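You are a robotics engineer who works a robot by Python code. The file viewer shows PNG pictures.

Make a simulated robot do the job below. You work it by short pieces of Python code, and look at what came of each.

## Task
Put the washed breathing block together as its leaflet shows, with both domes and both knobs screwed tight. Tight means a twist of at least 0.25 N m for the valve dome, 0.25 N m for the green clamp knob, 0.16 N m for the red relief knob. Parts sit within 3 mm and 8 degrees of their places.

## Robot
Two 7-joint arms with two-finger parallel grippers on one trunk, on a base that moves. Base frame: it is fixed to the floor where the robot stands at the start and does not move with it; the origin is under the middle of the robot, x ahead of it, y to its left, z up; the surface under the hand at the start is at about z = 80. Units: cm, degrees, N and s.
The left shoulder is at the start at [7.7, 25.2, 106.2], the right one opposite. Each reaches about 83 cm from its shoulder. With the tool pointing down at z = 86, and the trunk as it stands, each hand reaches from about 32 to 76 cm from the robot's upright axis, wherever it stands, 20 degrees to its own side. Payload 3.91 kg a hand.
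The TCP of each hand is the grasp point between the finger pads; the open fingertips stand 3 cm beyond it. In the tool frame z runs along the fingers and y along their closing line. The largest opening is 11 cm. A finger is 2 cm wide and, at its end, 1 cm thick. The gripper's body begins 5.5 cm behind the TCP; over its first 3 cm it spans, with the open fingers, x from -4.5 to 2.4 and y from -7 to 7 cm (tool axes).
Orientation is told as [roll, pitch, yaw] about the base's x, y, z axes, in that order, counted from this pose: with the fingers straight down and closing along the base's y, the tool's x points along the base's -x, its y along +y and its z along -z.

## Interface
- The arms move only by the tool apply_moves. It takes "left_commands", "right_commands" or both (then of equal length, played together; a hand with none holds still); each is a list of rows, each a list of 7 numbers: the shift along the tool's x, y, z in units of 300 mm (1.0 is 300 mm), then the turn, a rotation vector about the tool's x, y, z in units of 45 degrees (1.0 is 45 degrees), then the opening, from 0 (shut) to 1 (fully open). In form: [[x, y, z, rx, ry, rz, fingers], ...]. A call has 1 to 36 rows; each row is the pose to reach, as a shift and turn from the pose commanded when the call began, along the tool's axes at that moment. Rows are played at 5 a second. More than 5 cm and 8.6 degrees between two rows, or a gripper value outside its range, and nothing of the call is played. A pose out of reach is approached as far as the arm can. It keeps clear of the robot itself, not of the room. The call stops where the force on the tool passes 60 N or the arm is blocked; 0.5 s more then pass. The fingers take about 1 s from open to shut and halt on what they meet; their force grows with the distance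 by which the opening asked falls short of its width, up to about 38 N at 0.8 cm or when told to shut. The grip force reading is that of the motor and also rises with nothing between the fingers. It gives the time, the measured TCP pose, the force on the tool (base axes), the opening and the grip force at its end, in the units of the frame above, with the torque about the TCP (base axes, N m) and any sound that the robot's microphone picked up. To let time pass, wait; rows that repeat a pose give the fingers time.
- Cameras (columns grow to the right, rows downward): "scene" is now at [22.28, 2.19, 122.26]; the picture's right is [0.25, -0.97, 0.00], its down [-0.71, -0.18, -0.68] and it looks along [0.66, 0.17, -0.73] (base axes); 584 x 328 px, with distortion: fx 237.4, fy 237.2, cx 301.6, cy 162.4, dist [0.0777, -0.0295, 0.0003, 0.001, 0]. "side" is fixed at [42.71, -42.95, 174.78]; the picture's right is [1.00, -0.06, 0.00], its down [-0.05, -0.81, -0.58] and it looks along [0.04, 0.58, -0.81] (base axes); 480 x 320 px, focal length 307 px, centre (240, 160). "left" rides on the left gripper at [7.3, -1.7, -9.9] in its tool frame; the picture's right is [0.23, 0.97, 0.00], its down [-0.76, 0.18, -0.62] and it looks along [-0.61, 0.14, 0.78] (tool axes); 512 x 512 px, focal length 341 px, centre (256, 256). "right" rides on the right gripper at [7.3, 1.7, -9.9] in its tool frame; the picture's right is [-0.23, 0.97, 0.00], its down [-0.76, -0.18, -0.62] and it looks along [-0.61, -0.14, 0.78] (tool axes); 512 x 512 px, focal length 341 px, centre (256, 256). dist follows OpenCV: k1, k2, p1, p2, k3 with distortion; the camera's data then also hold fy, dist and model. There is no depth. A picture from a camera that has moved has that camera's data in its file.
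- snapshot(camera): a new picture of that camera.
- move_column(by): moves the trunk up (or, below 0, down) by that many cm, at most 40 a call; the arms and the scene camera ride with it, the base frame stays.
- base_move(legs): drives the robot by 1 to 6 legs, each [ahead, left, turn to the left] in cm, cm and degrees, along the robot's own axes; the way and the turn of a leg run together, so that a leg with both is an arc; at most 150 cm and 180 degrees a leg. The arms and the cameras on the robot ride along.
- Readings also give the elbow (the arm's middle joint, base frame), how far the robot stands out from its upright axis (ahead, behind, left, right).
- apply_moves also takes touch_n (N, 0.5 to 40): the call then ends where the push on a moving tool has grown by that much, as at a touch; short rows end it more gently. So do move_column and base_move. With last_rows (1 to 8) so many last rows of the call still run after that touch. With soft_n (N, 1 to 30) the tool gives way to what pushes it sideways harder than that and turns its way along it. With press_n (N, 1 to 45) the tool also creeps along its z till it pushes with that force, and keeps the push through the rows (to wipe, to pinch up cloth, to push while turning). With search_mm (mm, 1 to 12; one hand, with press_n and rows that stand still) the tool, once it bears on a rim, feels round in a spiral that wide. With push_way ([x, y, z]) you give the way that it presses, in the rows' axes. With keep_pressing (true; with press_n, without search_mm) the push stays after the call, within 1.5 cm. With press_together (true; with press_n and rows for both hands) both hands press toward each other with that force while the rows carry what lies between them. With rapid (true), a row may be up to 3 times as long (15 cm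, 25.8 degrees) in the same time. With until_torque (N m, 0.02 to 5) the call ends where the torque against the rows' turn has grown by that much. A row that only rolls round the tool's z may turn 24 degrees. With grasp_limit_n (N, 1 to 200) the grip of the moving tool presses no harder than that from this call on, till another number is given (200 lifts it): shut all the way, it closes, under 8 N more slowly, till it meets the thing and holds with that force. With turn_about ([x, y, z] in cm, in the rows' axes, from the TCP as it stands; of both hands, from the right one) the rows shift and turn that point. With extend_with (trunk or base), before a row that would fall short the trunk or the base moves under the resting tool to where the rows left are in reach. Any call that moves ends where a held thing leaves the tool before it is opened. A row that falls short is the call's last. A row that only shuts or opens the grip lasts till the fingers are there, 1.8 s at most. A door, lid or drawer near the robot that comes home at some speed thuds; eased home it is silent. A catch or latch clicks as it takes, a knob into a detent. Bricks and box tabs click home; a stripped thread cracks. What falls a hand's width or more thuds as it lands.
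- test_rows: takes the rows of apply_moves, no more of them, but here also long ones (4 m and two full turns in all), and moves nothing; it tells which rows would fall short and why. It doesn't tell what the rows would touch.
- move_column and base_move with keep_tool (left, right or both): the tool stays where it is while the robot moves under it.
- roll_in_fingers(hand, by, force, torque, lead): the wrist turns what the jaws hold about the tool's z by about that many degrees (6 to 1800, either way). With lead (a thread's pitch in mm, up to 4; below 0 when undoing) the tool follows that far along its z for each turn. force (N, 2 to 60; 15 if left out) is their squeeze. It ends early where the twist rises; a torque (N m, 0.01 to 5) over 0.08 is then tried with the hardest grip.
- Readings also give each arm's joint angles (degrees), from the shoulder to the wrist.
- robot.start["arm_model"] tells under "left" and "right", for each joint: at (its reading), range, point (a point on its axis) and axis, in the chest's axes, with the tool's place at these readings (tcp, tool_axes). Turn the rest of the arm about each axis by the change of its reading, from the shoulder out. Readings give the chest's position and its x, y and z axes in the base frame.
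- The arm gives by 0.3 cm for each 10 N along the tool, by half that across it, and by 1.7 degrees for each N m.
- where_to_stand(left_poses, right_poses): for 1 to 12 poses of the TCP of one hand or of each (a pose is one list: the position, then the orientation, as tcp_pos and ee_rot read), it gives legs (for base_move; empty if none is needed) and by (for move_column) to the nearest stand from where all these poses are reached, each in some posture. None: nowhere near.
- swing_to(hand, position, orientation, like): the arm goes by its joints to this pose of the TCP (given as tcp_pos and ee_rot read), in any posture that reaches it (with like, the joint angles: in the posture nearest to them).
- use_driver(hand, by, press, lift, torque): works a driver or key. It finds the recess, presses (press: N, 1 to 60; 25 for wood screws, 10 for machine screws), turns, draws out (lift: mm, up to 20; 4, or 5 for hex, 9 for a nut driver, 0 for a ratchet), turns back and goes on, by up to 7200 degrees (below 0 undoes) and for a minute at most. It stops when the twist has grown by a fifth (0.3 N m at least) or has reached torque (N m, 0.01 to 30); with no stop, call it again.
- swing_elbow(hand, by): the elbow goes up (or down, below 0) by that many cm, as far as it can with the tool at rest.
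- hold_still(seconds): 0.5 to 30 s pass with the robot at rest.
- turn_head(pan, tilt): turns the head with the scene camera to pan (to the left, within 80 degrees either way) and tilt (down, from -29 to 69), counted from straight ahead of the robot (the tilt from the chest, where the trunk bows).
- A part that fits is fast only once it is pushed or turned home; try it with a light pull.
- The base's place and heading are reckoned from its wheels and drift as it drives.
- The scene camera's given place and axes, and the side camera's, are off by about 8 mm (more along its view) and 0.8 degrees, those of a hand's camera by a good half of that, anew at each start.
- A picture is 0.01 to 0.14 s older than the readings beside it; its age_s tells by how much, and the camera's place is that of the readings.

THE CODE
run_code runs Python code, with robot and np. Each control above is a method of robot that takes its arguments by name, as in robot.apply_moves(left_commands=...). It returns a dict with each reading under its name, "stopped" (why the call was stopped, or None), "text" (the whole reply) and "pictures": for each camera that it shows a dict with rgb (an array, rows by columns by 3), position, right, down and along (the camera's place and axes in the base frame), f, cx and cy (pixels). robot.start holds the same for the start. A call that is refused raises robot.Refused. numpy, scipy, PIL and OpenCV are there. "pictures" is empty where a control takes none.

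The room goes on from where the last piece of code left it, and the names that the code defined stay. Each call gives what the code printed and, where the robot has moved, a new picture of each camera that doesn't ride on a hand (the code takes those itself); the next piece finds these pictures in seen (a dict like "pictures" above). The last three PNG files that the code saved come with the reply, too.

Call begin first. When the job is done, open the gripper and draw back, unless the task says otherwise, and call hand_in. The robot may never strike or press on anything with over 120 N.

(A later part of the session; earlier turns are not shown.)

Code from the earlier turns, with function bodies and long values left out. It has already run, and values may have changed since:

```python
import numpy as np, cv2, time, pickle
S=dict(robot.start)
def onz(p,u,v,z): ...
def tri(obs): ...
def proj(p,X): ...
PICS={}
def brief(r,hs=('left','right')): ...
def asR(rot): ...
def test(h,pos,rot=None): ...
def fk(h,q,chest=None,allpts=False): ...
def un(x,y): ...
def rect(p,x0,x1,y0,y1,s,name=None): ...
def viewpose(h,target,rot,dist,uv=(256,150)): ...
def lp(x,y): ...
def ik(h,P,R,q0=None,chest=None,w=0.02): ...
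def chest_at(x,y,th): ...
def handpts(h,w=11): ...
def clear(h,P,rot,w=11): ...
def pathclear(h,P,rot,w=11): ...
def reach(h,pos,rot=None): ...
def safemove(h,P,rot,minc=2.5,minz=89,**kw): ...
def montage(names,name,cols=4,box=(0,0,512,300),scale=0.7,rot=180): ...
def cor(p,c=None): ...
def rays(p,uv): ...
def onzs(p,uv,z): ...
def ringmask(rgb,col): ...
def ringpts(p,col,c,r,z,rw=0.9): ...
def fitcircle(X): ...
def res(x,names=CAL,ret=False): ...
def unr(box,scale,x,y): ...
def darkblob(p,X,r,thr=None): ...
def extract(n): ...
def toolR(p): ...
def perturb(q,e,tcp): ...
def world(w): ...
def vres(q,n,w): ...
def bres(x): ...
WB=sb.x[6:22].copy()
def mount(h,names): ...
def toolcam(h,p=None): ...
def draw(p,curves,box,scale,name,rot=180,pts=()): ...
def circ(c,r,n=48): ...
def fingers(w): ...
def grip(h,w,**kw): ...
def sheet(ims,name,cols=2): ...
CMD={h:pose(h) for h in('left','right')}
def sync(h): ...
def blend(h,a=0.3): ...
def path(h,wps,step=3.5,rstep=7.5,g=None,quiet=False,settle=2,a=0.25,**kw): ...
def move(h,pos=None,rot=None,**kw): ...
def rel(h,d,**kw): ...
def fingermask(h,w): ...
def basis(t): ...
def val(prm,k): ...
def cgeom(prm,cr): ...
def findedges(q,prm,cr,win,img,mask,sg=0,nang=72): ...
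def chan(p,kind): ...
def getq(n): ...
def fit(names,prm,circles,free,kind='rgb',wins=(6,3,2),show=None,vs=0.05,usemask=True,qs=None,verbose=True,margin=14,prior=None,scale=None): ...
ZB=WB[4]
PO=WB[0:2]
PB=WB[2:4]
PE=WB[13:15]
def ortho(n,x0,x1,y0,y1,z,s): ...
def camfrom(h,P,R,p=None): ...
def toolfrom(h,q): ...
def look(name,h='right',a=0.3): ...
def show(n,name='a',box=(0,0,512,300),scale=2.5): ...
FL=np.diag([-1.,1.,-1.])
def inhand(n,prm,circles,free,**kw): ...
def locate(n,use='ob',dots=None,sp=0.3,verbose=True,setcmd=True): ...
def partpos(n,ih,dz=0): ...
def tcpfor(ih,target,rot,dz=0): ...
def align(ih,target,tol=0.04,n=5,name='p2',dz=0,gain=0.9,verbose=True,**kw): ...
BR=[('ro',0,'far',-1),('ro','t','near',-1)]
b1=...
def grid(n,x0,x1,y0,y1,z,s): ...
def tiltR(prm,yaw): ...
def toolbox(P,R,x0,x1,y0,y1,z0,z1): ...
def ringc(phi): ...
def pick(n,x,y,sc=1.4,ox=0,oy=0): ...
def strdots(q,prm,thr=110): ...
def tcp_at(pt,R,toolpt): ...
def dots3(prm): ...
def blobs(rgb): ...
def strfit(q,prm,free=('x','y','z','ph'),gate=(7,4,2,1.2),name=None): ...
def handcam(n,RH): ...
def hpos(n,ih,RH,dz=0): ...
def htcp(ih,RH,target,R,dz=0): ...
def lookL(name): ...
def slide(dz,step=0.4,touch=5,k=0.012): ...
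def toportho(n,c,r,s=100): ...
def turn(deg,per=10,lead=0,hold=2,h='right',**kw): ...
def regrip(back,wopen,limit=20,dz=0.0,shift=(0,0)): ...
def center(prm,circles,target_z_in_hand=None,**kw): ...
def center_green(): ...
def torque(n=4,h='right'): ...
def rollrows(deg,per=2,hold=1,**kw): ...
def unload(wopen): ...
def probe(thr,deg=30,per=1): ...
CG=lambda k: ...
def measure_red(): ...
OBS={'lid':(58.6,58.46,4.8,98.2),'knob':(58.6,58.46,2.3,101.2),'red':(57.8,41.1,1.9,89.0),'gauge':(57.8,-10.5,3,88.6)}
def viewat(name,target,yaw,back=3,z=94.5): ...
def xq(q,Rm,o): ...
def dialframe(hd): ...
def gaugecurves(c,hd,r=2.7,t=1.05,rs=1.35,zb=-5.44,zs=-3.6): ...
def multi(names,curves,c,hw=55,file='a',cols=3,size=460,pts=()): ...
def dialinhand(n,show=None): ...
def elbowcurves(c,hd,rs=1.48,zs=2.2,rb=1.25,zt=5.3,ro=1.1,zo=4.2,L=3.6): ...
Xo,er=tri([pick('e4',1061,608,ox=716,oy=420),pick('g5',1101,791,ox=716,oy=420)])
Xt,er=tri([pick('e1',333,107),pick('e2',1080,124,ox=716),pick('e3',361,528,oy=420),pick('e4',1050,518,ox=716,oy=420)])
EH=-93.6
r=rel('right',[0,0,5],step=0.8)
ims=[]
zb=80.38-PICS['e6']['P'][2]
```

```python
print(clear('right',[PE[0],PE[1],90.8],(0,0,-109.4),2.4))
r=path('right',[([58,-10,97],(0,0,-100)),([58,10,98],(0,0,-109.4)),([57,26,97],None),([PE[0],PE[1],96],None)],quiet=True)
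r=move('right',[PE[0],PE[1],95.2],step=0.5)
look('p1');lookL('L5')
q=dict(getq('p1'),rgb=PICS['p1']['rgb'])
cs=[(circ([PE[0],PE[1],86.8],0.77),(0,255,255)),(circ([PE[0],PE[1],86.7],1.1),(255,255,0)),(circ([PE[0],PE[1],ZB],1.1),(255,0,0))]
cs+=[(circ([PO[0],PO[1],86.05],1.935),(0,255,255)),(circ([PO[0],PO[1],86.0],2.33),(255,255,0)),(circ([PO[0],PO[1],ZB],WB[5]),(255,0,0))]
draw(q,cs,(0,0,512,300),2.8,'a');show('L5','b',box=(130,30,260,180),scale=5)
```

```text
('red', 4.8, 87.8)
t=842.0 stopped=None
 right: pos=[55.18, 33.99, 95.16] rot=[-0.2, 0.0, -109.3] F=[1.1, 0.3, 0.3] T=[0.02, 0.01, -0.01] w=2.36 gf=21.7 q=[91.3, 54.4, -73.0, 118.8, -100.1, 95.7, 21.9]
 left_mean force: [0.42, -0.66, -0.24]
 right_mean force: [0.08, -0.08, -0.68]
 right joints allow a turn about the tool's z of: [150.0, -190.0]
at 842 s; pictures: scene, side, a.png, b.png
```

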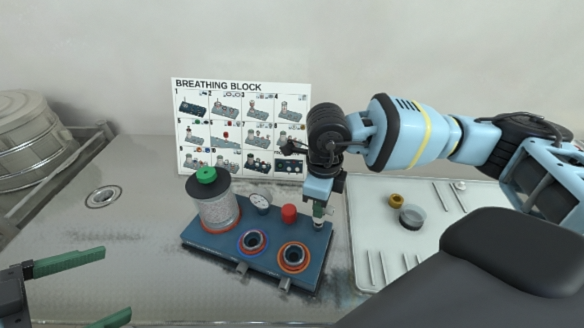

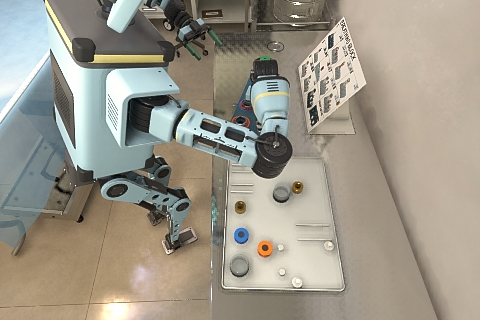

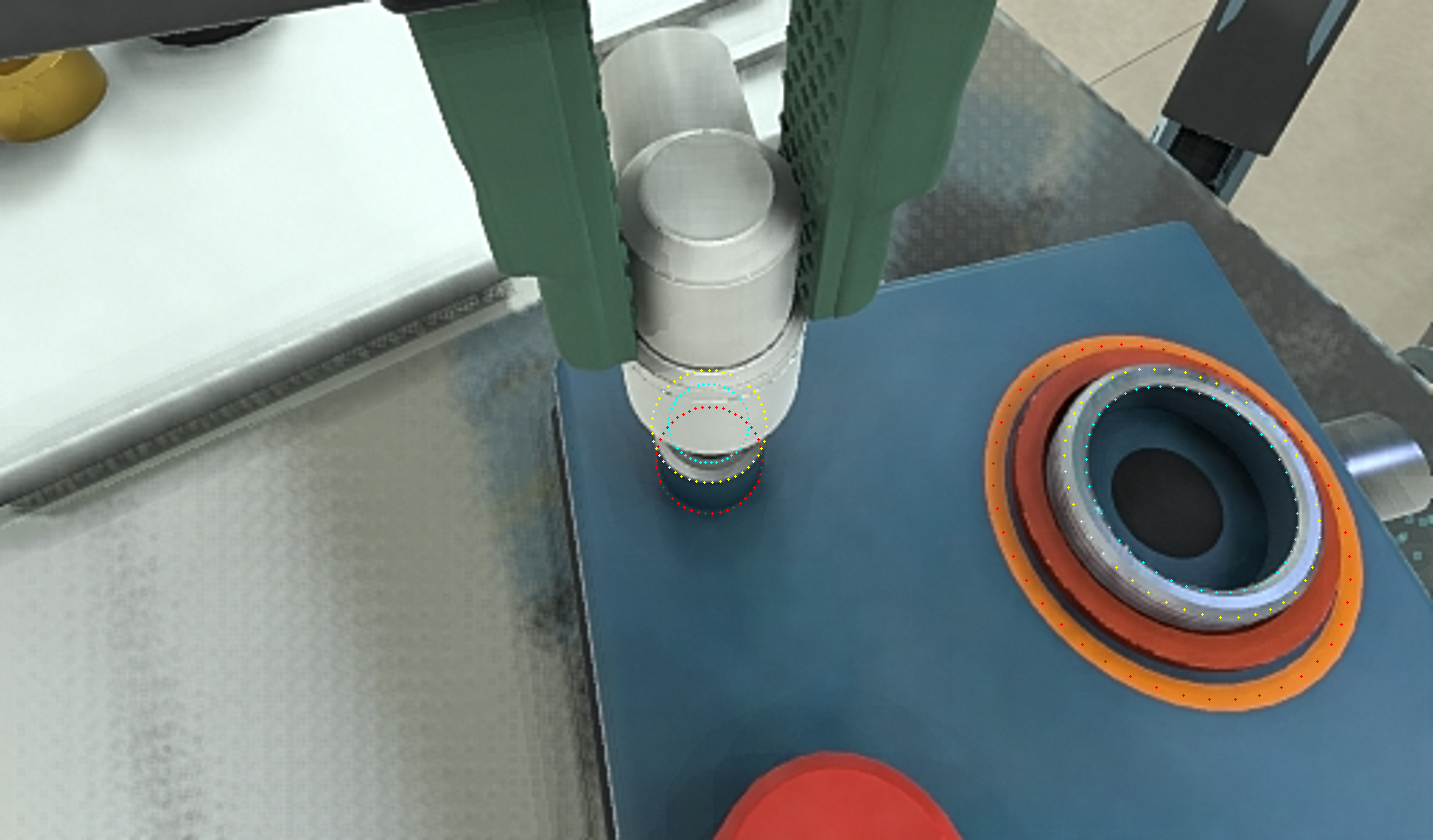

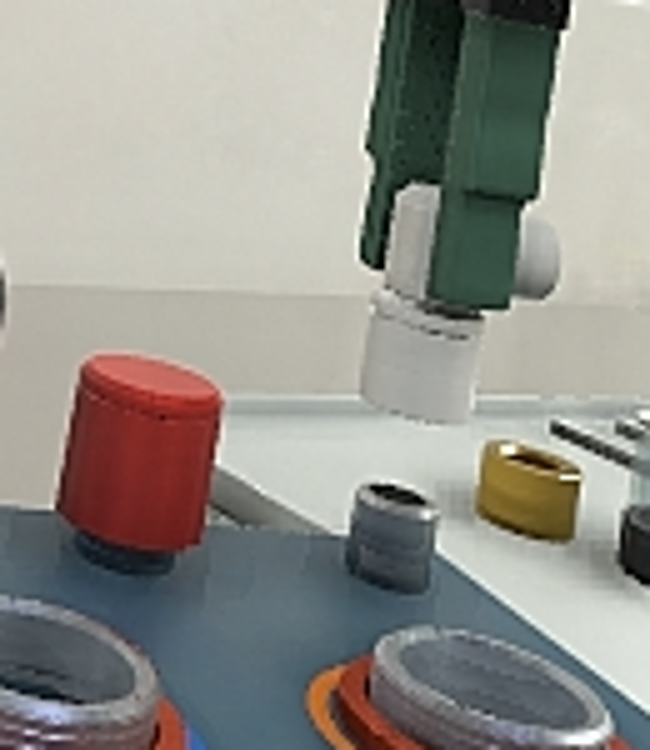

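```python
fo=fit(['p1'],dict(x=PO[0],y=PO[1],z=ZB,r=3.62,ri=1.935,h=1.23),[('r',0,'all',-1,'yel'),('ri','h','all',1,'gray')],['x','y','z','r'],wins=(4,2,2),vs=0.001,show='a')
fb=fit(['p2'],dict(x=PB[0],y=PB[1],z=ZB,r=3.62,ri=1.935,h=1.23),[('r',0,'all',-1,'blue'),('ri','h','all',1,'gray')],['x','y','z','r'],wins=(4,2,2),vs=0.001)
fb=fit(['p3'],dict(x=PB[0],y=PB[1],z=ZB,r=3.62,ri=1.935,h=1.23),[('r',0,'all',-1,'blue'),('ri','h','all',1,'gray')],['x','y','z','r'],wins=(4,2,2),vs=0.001,show='b')
print(PO,PB)
```

```text
{'x': 47.96, 'y': 39.691, 'z': 84.807, 'r': 3.636, 'ri': 1.935, 'h': 1.23} n [144] medres px 0.09 maxoff 0.0
{'x': 51.357, 'y': 49.435, 'z': 84.623, 'r': 3.635, 'ri': 1.935, 'h': 1.23} n [123] medres px 0.08 maxoff 0.0
{'x': 51.527, 'y': 49.36, 'z': 84.902, 'r': 3.636, 'ri': 1.935, 'h': 1.23} n [120] medres px 0.1 maxoff 0.0
[48.  39.7] [51.4  49.38]
at 842 s; pictures: a.png, b.png
```

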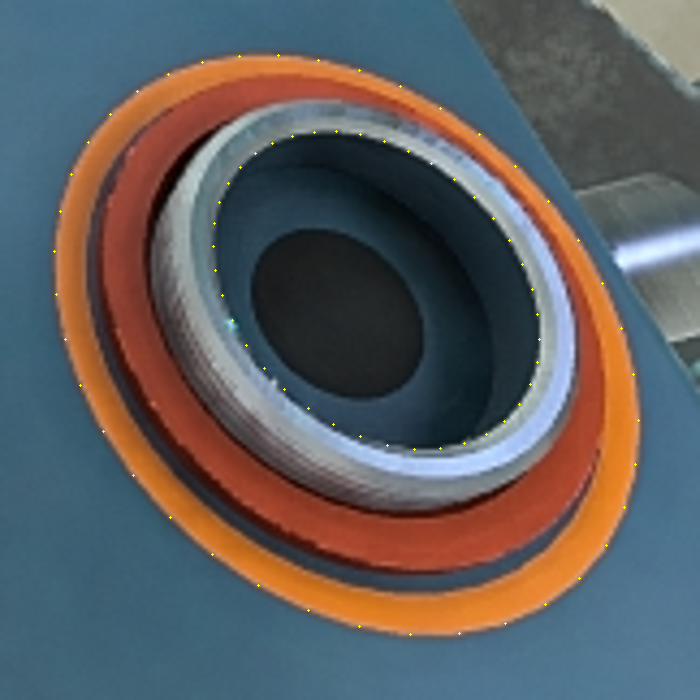

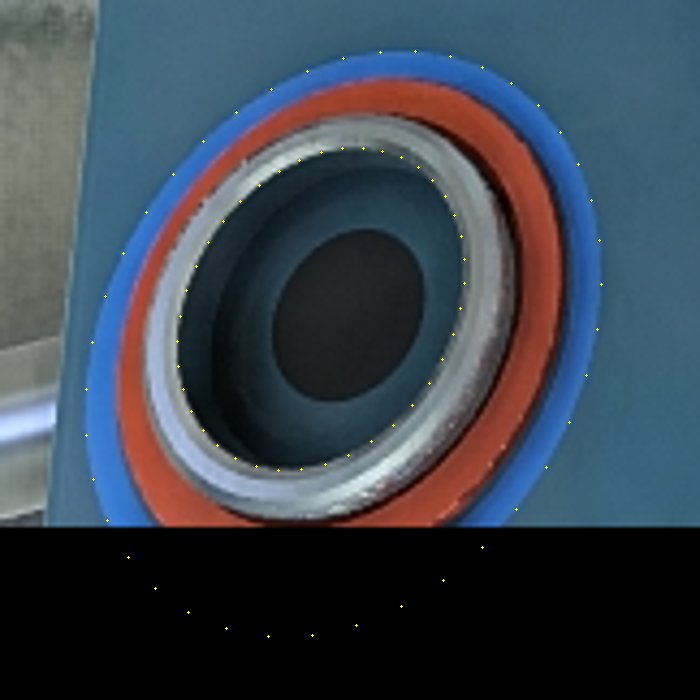

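```python
locate_old=locate
def locate(n,use='o',collar=True,verbose=True,setcmd=True,show=None):
    p=PICS[n];h=p['cam'];ds=[];ws=[]
    for c in use:
        C=PO if c=='o' else PB
        cr=[(3.636,0,'all',-1,'yel' if c=='o' else 'blue')]+([(1.935,1.23,'all',1,'gray')] if collar else [])
        f=fit([n],dict(x=C[0],y=C[1],z=ZB),cr,['x','y','z'],wins=(4,2,2),vs=0.001,verbose=verbose,prior=dict(x=0.5,y=0.5,z=0.4),show=show)
        ds.append(np.array([C[0]-f['x'],C[1]-f['y'],ZB-f['z']]))
    d=np.mean(ds,0);p['P']=p['P']+d;p['best']=dict(p['best'],position=p['best']['position']+d)
    if setcmd: CMD[h]=(p['P'].copy(),CMD[h][1])
    if verbose: print('locate',np.round(ds,3))
    return d
locate('p1')
ihe=dict(x=0.0,y=-0.03+0.04,z=-6.01)
e=partpos('p1',ihe,0)-np.array([PE[0],PE[1],87.3]);print(e)
rel('right',-e,step=0.5,quiet=True,a=0,touch_n=4)
align(ihe,[PE[0],PE[1],87.3],use='o',n=4)
z0=CMD['right'][0][2];print(z0)
r=rel('right',[0,0,-1.4],step=0.1,touch_n=4,a=0,settle=3)
lookL('L5');show('L5','b',box=(130,30,260,180),scale=5)
```

```text
{'x': 47.961, 'y': 39.691, 'z': 84.809} n [144] medres px 0.09 maxoff 0.0
locate [[0.04 0.01 0.01]]
[ 0.02 -0.02  1.87]
align 0 [ 0.14  0.07 -0.08] rpy [  -0.19    0.   -109.28]
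align 1 [ 0.04 -0.04  0.01] rpy [  -0.22   -0.02 -109.31]
align 2 [-0.06 -0.04  0.01] rpy [  -0.19   -0.01 -109.3 ]
align 3 [-0.06  0.05 -0.01] rpy [  -0.19   -0.04 -109.35]
93.30525845080379
t=847.9 stopped=stopped in row 9 (right hand): the force on the tool changed by as much as was asked; the commanded pose now lies on the row's line, as far along as the tool got
 right: pos=[55.18, 33.9, 92.52] rot=[-0.1, 0.0, -109.3] F=[0.4, -0.1, 0.0] T=[-0.02, -0.05, 0.02] w=2.36 gf=22.1 q=[88.6, 54.1, -74.3, 118.0, -103.2, 93.2, 21.4]
 right joints allow a turn about the tool's z of: [150.0, -190.0]
 stopped in row 9 (right hand): the force on the tool changed by as much as was asked; the commanded pose now lies on the row's line, as far along as the tool got
at 848 s; pictures: scene, side, b.png
```

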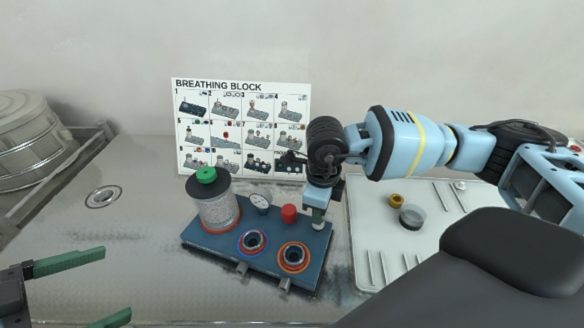

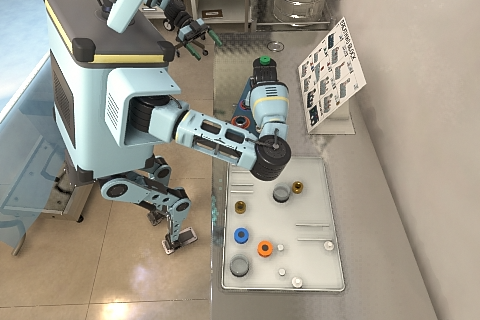

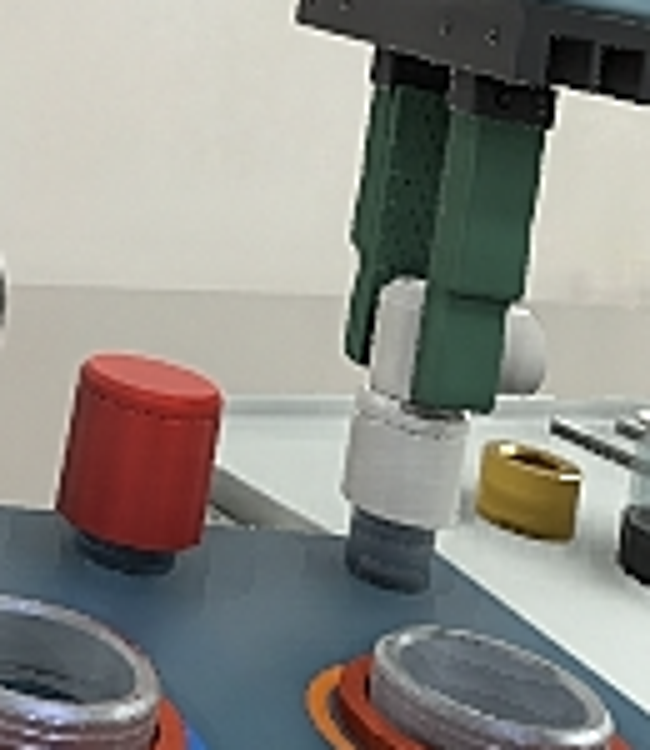

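```python
look('p2',a=0);locate('p2');print(partpos('p2',ihe,0),PE,PICS['p2']['P'])
q=dict(getq('p2'),rgb=PICS['p2']['rgb']);X=partpos('p2',ihe,0)
cs=[(circ([PE[0],PE[1],ZB],1.1),(255,0,0)),(circ(X,1.48),(0,200,0))]
u,v=proj(q,[PE[0],PE[1],86])[0].astype(int)
i1=draw(q,cs,(u-45,v-45,u+45,v+45),8,None)
q=dict(getq('L5'),rgb=PICS['L5']['rgb'])
cs=[(circ([PE[0],PE[1],ZB],1.1),(255,0,0)),(circ(X,1.48),(0,200,0)),(circ(X+[0,0,2.2],1.48),(0,200,0))]
u,v=proj(q,[PE[0],PE[1],86.8])[0].astype(int)
i2=draw(q,cs,(u-25,v-25,u+25,v+25),14.4,None);sheet([i1,i2],'a')
```

```text
{'x': 47.867, 'y': 39.614, 'z': 84.69} n [132] medres px 0.1 maxoff 0.0
locate [[0.13 0.09 0.13]]
[55.31 33.99 86.64] [55.28 33.99] [55.31 33.99 92.65]
at 848 s; pictures: a.png
```

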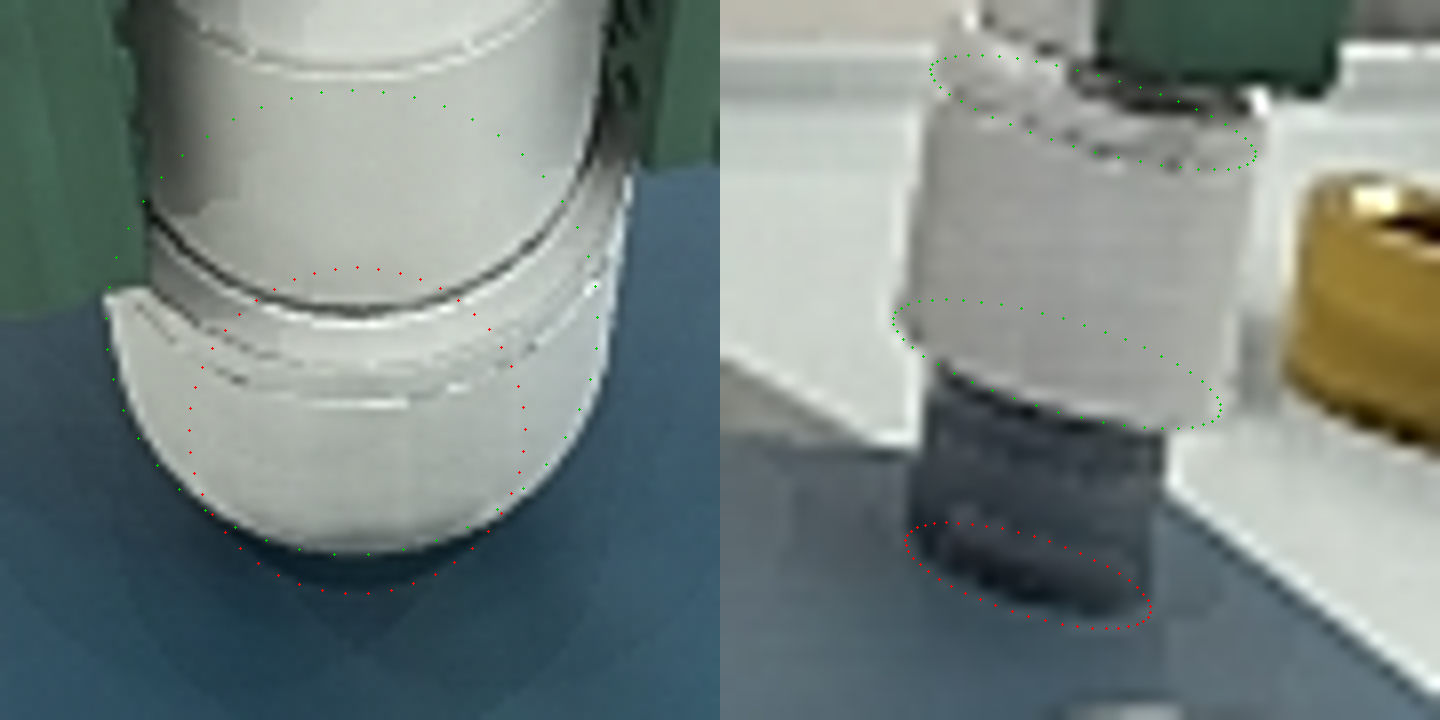

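```python
for k in range(8):
    r=rel('right',[0,0,-0.1],quiet=True,a=0,settle=3);F=np.array(r['right_mean force']);print(r['right_tcp_pos'],F,r['right_ft_torque'],r.get('heard'))
    if F[2]>7: break
    if np.hypot(*F[:2])>1.0: rel('right',[0.015*F[0],0.015*F[1],0],quiet=True,a=0)
```

```text
[55.14, 33.9, 92.53] [ 1.72 -0.15  2.54] [-0.03, -0.13, 0.01] None
[55.26, 34.06, 92.43] [ 0.43 -0.12 -0.37] [-0.02, -0.01, -0.02] None
[55.28, 33.96, 92.26] [ 0.27 -0.36 -0.03] [-0.01, 0.05, -0.01] None
[55.16, 34.03, 92.26] [-0.05  0.05 -0.35] [0.01, 0.02, -0.04] None
[55.23, 34.03, 92.01] [ 0.13 -0.05  0.06] [0.03, 0.0, 0.01] None
[55.25, 34.03, 91.99] [ 0.06 -0.23 -0.15] [0.01, -0.01, 0.0] None
[55.24, 34.03, 92.0] [-0.13  0.45 -0.32] [0.0, 0.02, 0.01] None
[55.27, 34.11, 91.86] [-0.39 -0.26 -0.66] [-0.02, -0.01, -0.01] None
at 856 s; pictures: scene, side
```

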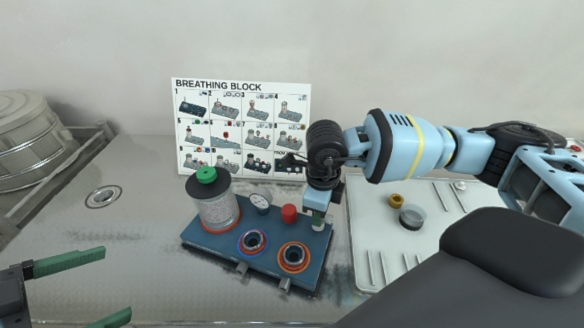

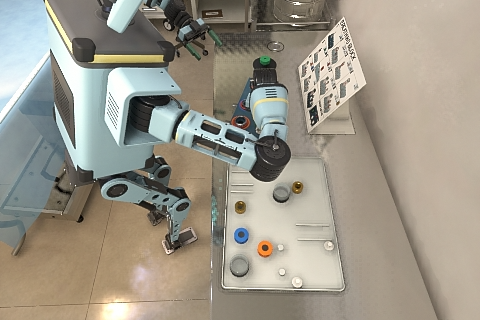

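```python
def creep(n,dz=-0.1,fmax=6,k=0.015,stop_on_sound=False):
    heard=None
    for i in range(n):
        r=rel('right',[0,0,dz],quiet=True,a=0,settle=3,step=0.1);F=np.array(r['right_mean force']);print(r['right_tcp_pos'],F,r['right_ft_torque'],r.get('heard') or '')
        heard=r.get('heard') or heard
        if abs(F[2])>fmax or (stop_on_sound and heard): break
        if np.hypot(*F[:2])>1.0:
            r=rel('right',[k*F[0],k*F[1],0],quiet=True,a=0)
            if r.get('heard'): print('heard',r['heard']);heard=r['heard']
    return r,heard
creep(2,-0.3)
r,h=creep(9,-0.1,fmax=5)
print('pull');creep(5,0.07,fmax=3.2)
lookL('L5');show('L5','b',box=(130,30,260,180),scale=5)
```

```text
[55.21, 33.96, 91.56] [ 0.69  0.4  -0.11] [-0.03, -0.04, 0.01] 
[55.19, 34.02, 91.29] [ 0.52  0.16 -0.02] [0.01, 0.0, -0.02] 
[55.18, 34.05, 91.06] [ 0.12 -0.29  0.14] [-0.01, -0.04, -0.01] 
[55.29, 34.0, 91.1] [-0.04  0.05 -0.45] [0.01, 0.02, -0.04] 
[55.3, 34.05, 90.92] [-0.05 -0.23 -0.22] [0.01, -0.03, -0.03] 
[55.21, 33.96, 90.88] [ 0.77 -0.22  1.19] [-0.02, -0.08, 0.04] snap
[55.21, 33.96, 90.88] [ 0.57 -0.31  2.07] [-0.04, -0.05, -0.04] 
[55.2, 33.97, 90.88] [ 1.65 -2.44  5.56] [-0.05, -0.05, 0.04] 
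pull
[55.2, 33.97, 90.88] [ 1.88 -2.35  5.32] [-0.08, -0.01, 0.03]
at 865 s; pictures: scene, side, b.png
```

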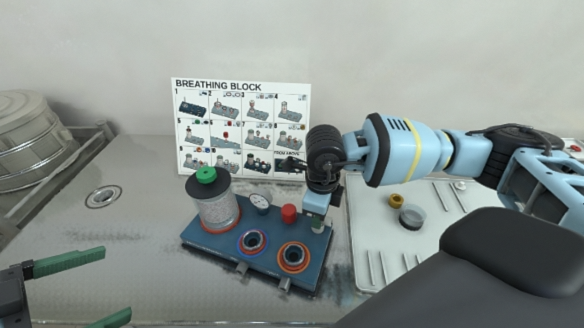

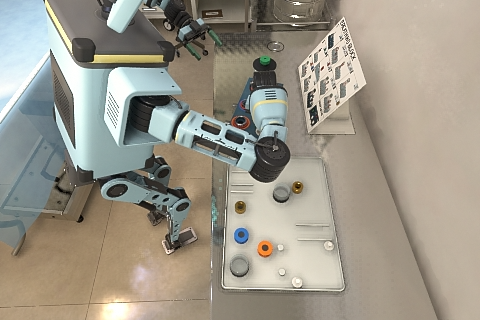

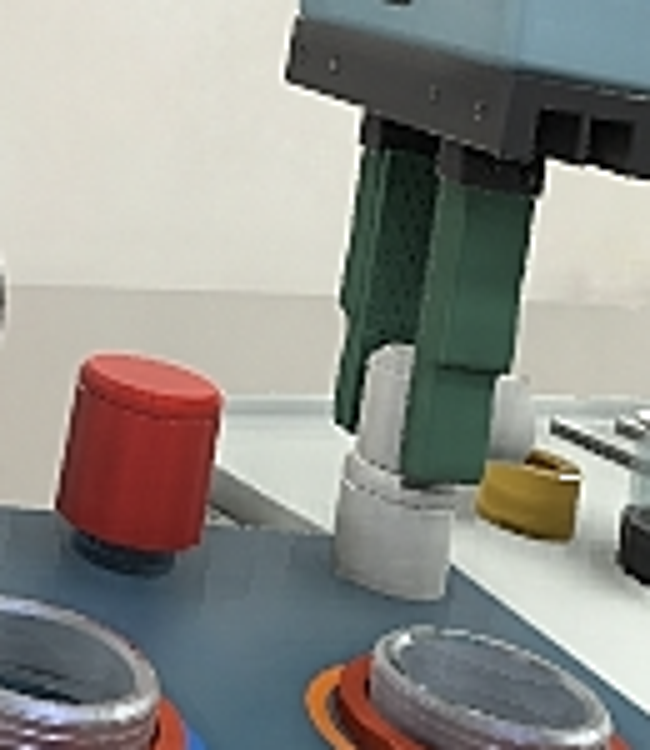

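```python
for i in range(8):
    r=rel('right',[0,0,0.07],quiet=True,a=0,settle=3);F=r['right_mean force'];print(r['right_tcp_pos'],F,r.get('heard') or '')
    if F[2]<-2.0: break
r=rel('right',[0,0,-0.12],quiet=True,a=0,settle=3);print(r['right_mean force'])
grip('right',4.4)
r=rel('right',[0,0,7],step=1.0,quiet=True)
look('p4');locate('p4')
multi(['p4'],elbowcurves((PE[0],PE[1],ZB),-109.4,rb=1.22,zt=5.15,L=3.06,zo=4.14),(PE[0],PE[1],88),hw=70,cols=1,size=700)
OBS['elbow']=(PE[0],PE[1],1.5,90.4)
```

```text
[55.2, 33.97, 90.88] [2.25, -2.48, 2.56] 
[55.2, 33.96, 90.88] [2.4, -0.03, 0.01] 
[55.2, 33.96, 90.88] [3.16, 0.24, -0.23] 
[55.2, 33.96, 90.88] [3.31, 0.33, -2.34] 
[3.03, 0.51, -0.09]
{'x': 48.057, 'y': 39.634, 'z': 84.82} n [141] medres px 0.09 maxoff 0.0
locate [[-0.06  0.07  0.  ]]
at 872 s; pictures: scene, side, a.png
```

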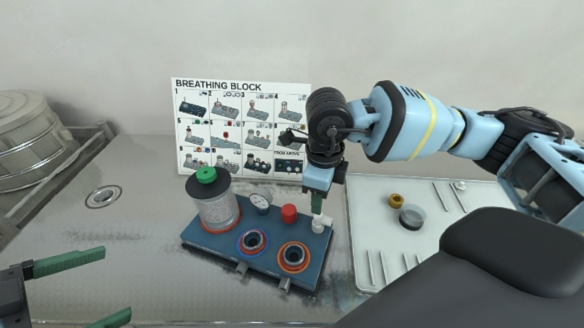

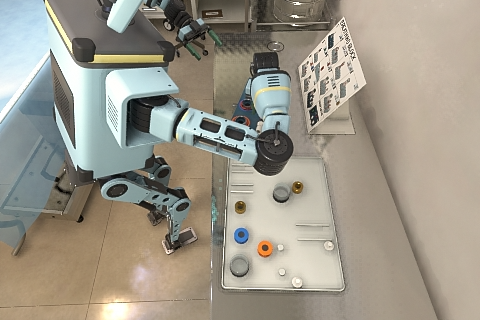

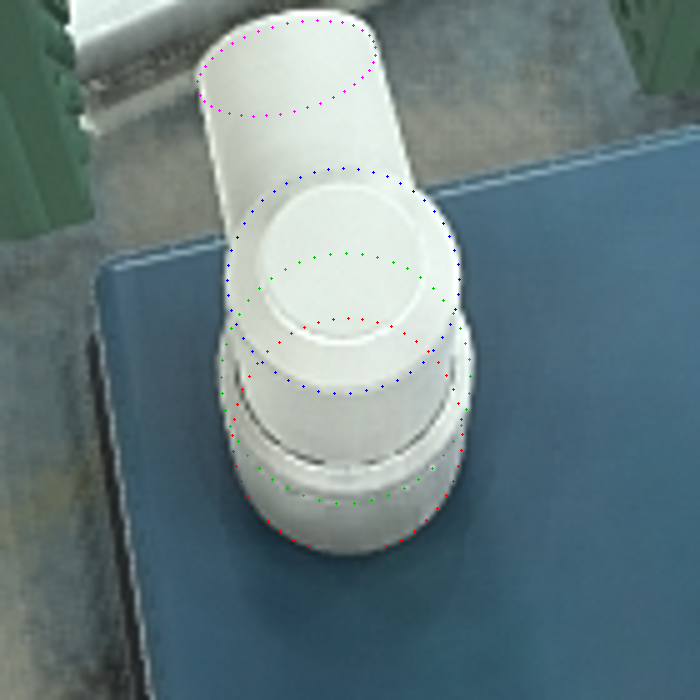

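```python
locate('p3',use='b',setcmd=False)
for n,C in(('p1',PO),('p4',PO),('p3',PB)):
    f=fit([n],dict(x=C[0],y=C[1],z=84.3,r=1.1),[('r',0,'all',1,'gray')],['z','r'],wins=(8,4,2),vs=0.001,show='a' if n=='p1' else None,margin=40)
print(list(PICS))
print(BR,b1)
```

```text
{'x': 51.526, 'y': 49.36, 'z': 84.901} n [120] medres px 0.1 maxoff 0.0
locate [[-0.13  0.02 -0.08]]
{'x': np.float64(47.999), 'y': np.float64(39.705), 'z': 84.488, 'r': 1.255} n [45] medres px 0.39 maxoff 0.0
{'x': np.float64(47.999), 'y': np.float64(39.705), 'z': 84.354, 'r': 1.296} n [44] medres px 0.43 maxoff 0.0
{'x': np.float64(51.4), 'y': np.float64(49.38), 'z': 83.955, 'r': 1.402} n [41] medres px 0.55 maxoff 0.0
['sc1', 'sd1', 'lf1', 'sc2', 'lf2', 'lf3', 'lf4', 'lf5', 'tr1', 'tr2', 'tr3', 'fl0', 'fl1', 'fl2', 'fl3', 'b0', 'c0', 'c1', 'c2', 'c3', 'c4', 'c5', 'c6', 'c7', 'c8', 'c9', 'c10', 'c11', 'c12', 'd0', 'd1', 'd2', 'd3', 'd4', 'd5', 'd6', 'd7', 'd8', 'd9', 'd10', 'f11', 'f8', 'f5.5', 'f3', 'f1.5', 'f0', 't0', 't1', 't2', 't3', 't4', 't5', 't6', 't7', 'u0', 'u1', 'u2', 'u3', 'l0', 'g1', 'h1', 'p1', 'p2', 'p3', 'k1', 'g2', 'k2', 'L1', 'v0', 'v1', 'v2', 'g3', 'L2', 'L3', 's', 'L4', 'k3', 's0', 's1', 's2', 's3', 's4', 'L5', 'k4', 'q0', 'q1', 'q2', 'q3', 'g', 'h0', 'k5', 'w0', 'w1', 'w2', 'k6', 'k7', 'cc', 'k8', 'w3', 'k9', 'g4', 'g5', 'g6', 'g7', 'g8', 'g9', 'e1', 'e2', 'e3', 'e4', 'e5', 'e6', 'e7', 'p4']
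[('ro', 0, 'far', -1), ('ro', 't', 'near', -1)] {'x': 46.118146130363435, 'y': 3.9211449394397815, 'z': 82.90551043982518, 'ro': 1.8658339535493937, 't': -2.3025000518105605}
at 872 s; pictures: a.png
```

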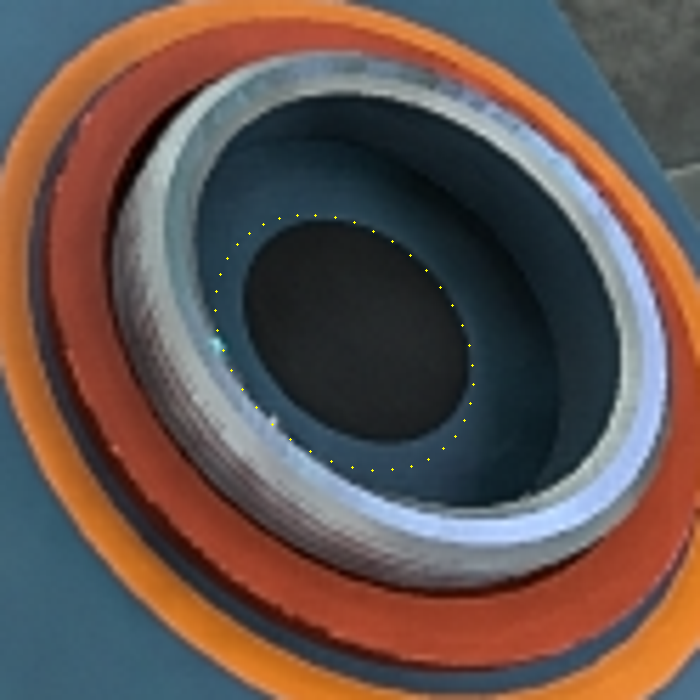

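```python
for n,C in(('p1',PO),('p4',PO),('p3',PB)):
    f=fit([n],dict(x=C[0],y=C[1],z=84.82,r=1.08),[('r',0,'all',1,'gray')],['z','r'],wins=(3,2,2),vs=0.001)
montage(['lf1','lf2','lf3','lf4','lf5','l0'],'a',cols=3,box=(0,0,512,512),scale=1.0)
```

```text
{'x': np.float64(47.999), 'y': np.float64(39.705), 'z': 84.817, 'r': 1.087} n [72] medres px 0.05 maxoff 0.0
{'x': np.float64(47.999), 'y': np.float64(39.705), 'z': 84.825, 'r': 1.085} n [72] medres px 0.05 maxoff 0.0
{'x': np.float64(51.4), 'y': np.float64(49.38), 'z': 84.838, 'r': 1.084} n [72] medres px 0.04 maxoff 0.0
at 872 s; pictures: a.png
```

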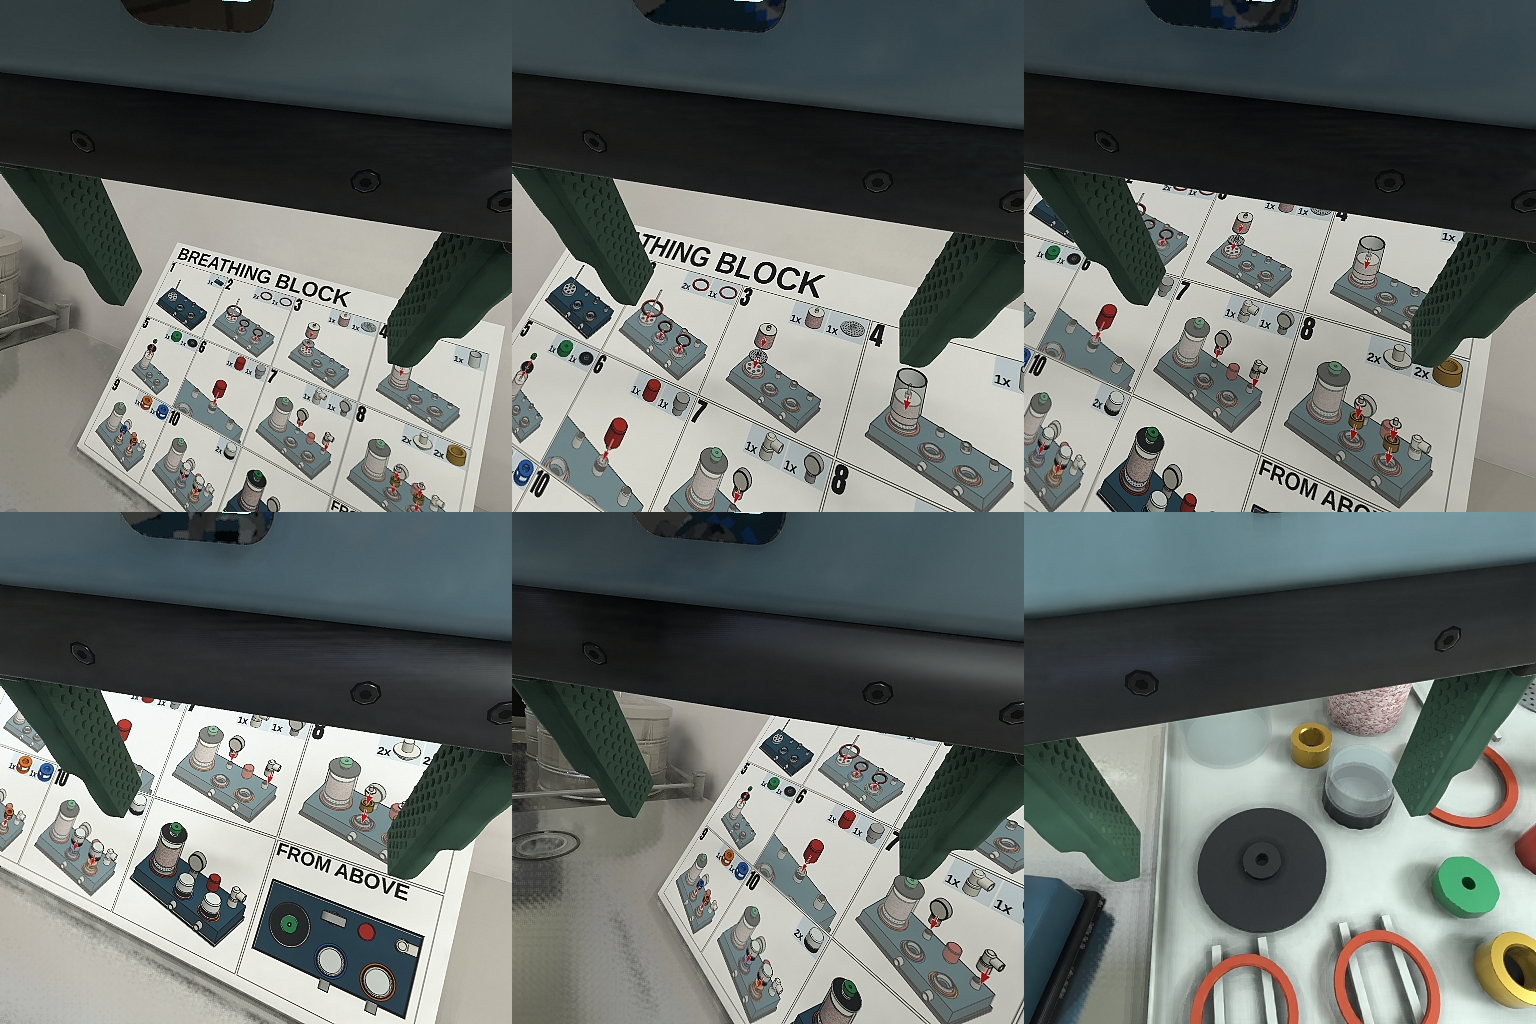

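```python
print([(y,clear('right',[PB[0],PB[1],89.3],(0,0,y),6)[:2]) for y in range(-200,90,15)])
r=path('right',[([57,24,98],(0,0,-80)),([56,8,95],(0,0,-40))],quiet=True,g=6.5/11)
for P,yaw in(([49,4,91],-30),([46.12,3.92,89],-30),([46.12,3.92,85],-30),([46.12,3.92,89],-90),([46.12,3.92,89],0)):
    print(P,yaw,reach('right',P,(0,0,yaw)))
```

```text
[(-200, ('lid', 0.0)), (-185, ('lid', 0.0)), (-170, ('lid', 1.5)), (-155, ('lid', 0.0)), (-140, ('lid', 0.0)), (-125, ('lid', 0.0)), (-110, ('lid', 0.0)), (-95, ('lid', 0.0)), (-80, ('lid', 0.0)), (-65, ('lid', 0.0)), (-50, ('lid', 0.0)), (-35, ('lid', 0.0)), (-20, ('lid', 0.0)), (-5, ('lid', 0.0)), (10, ('lid', 0.0)), (25, ('lid', 1.1)), (40, ('gauge', 1.8)), (55, ('gauge', 1.2)), (70, ('gauge', 0.8)), (85, ('lid', 0.4))]
[49, 4, 91] -30 (True, 'every row is in reach')
[46.12, 3.92, 89] -30 (True, 'every row is in reach')
[46.12, 3.92, 85] -30 (True, 'every row is in reach')
[46.12, 3.92, 89] -90 (True, 'every row is in reach')
[46.12, 3.92, 89] 0 (True, 'every row is in reach')
at 875 s; pictures: scene, side
```

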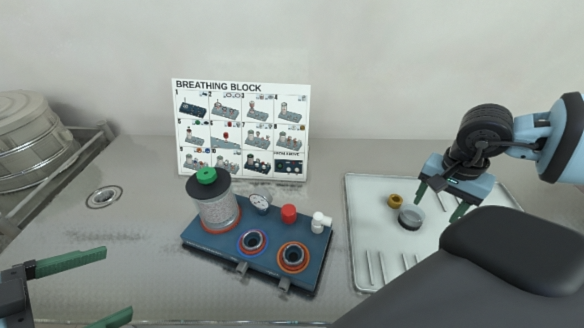

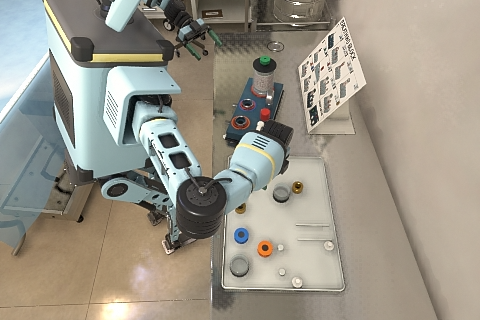

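```python
r=move('right',[48,4,90],(0,0,-90),quiet=True);look('b1a')
r=move('right',[46.5,3.9,88.5],(0,0,-10),quiet=True);look('b1b');print(S['right_joint angles'])
BR2=[('ro',0,'far',-1,'yel'),('ro','t','near',-1,'yel')]
b1=fit(['b1a','b1b'],dict(b1),BR2,['x','y','z','ro','t'],wins=(8,3,2),show='a',vs=0.03)
```

```text
[72.4, 114.1, -87.7, 139.5, -107.5, 56.4, -108.5]
{'x': 46.083, 'y': 3.791, 'z': 82.756, 'ro': 1.858, 't': -2.423} n [70, 69] medres px 0.09 maxoff 0.02
at 879 s; pictures: scene, side, a.png
```

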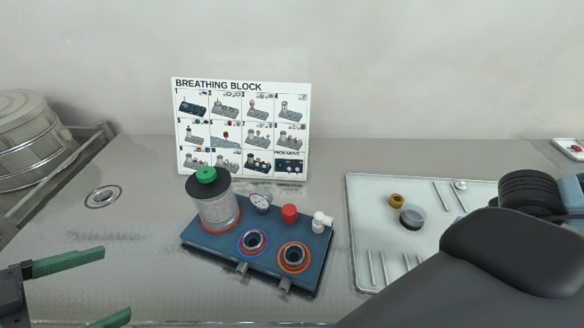

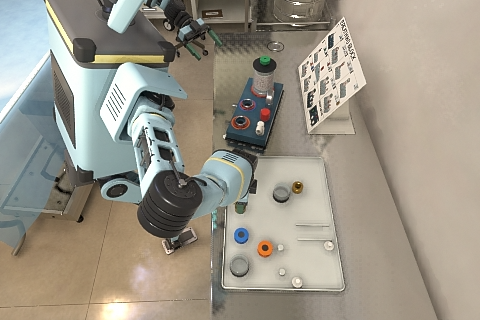

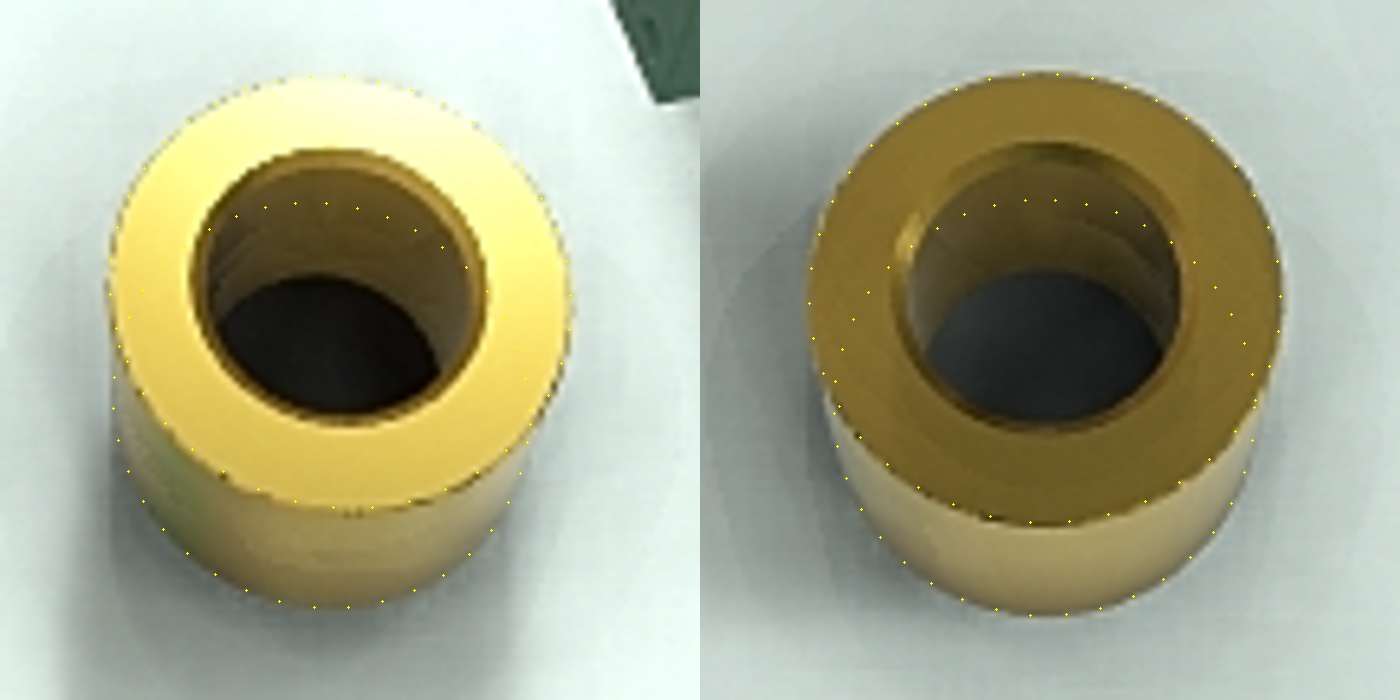

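```python
def pickup(prm,circles,depth,yaw,wopen,f1=10,f2=18,lift=4,wins=(5,3,2),show='a',tilt=True):
    x,y,zt=prm['x'],prm['y'],prm['z'];zg=zt-depth+3
    r=move('right',[x,y,zg+depth+0.8],(0,0,yaw),g=wopen/11,quiet=True,step=1.5)
    look('cc',a=0.5);f=fit(['cc'],dict(prm),circles,['x','y','z'],wins=wins,vs=0.001,prior=dict(z=0.1))
    P=PICS['cc']['P'];zg+=f['z']-zt
    r=move('right',[f['x'],f['y'],zg],step=0.3,touch_n=3,quiet=True,a=0)
    if r['stopped']: return None
    i=center(dict(prm,x=0,y=0,z=depth-3),circles,wins=wins)
    r=grip('right',0,grasp_limit_n=f1);print('w',r['right_gripper_width'],r['right_wrist_force'])
    if f2!=f1: r=grip('right',0,grasp_limit_n=f2)
    r=rel('right',[0,0,lift],step=0.8,quiet=True);print('w',r['right_gripper_width'],r['right_mean force'])
    look('ih');ih=inhand('ih',dict(prm,x=0,y=0,z=depth-3,tx=0,ty=0),circles,['x','y','z']+(['tx','ty'] if tilt else []),wins=wins,show=show,prior=dict(tx=0.05,ty=0.05))
    return ih
ihb=pickup(b1,BR2,1.0,-10,6.0)
```

```text
{'x': 46.162, 'y': 3.813, 'z': 82.751, 'ro': 1.858, 't': -2.423} n [70] medres px 0.12 maxoff 0.0
{'x': -0.102, 'y': -0.03, 'z': -2.0, 'ro': 1.858, 't': -2.423} n [70] medres px 0.09 maxoff 0.0
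w 3.75 [0.2, 0.2, 0.5]
w 3.72 [-0.21, 0.38, -1.08]
{'x': 0.013, 'y': -0.047, 'z': -2.015, 'ro': 1.858, 't': -2.423, 'tx': 0.008, 'ty': 0.004} n [50] medres px 0.06 maxoff 0.0
at 887 s; pictures: scene, side, a.png
```

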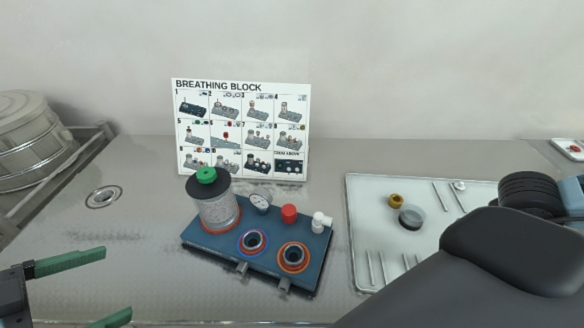

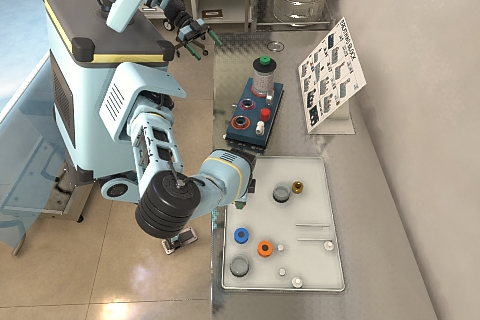

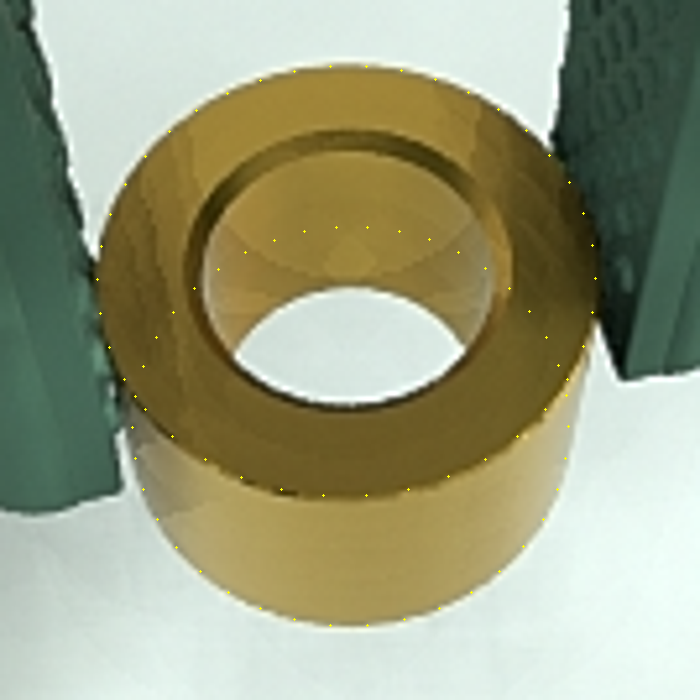

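```python
r=path('right',[([55,7,93],(0,0,-20)),([57,22,99],(0,0,-10)),([54,36,99],(0,0,25)),([PB[0],PB[1],98],(0,0,45))],quiet=True);brief(r,('right',))
r=move('right',[PB[0],PB[1],93.0],step=0.8,touch_n=4,quiet=True)
look('p1');locate('p1',use='b',collar=False,show='a');print(partpos('p1',ihb,-2.42),PB)
lookL('L5');show('L5','b',box=(100,0,460,290))
```

```text
t=891.7 stopped=None
 right: pos=[51.41, 49.54, 98.13] rot=[-0.1, -0.1, 45.1] F=[-1.3, 0.5, -0.9] T=[0.01, -0.01, 0.0] w=3.72 gf=18.7 q=[99.3, 27.0, -76.4, 102.3, -99.4, 100.0, -121.4]
 left_mean force: [0.08, 0.05, -0.23]
 right_mean force: [0.38, 0.63, -1.84]
 right joints allow a turn about the tool's z of: [290.0, -50.0]
{'x': 51.462, 'y': 49.461, 'z': 84.851} n [42] medres px 0.07 maxoff 0.0
locate [[-0.06 -0.08 -0.03]]
[51.4  49.22 88.53] [51.4  49.38]
at 894 s; pictures: scene, side, a.png, b.png
```

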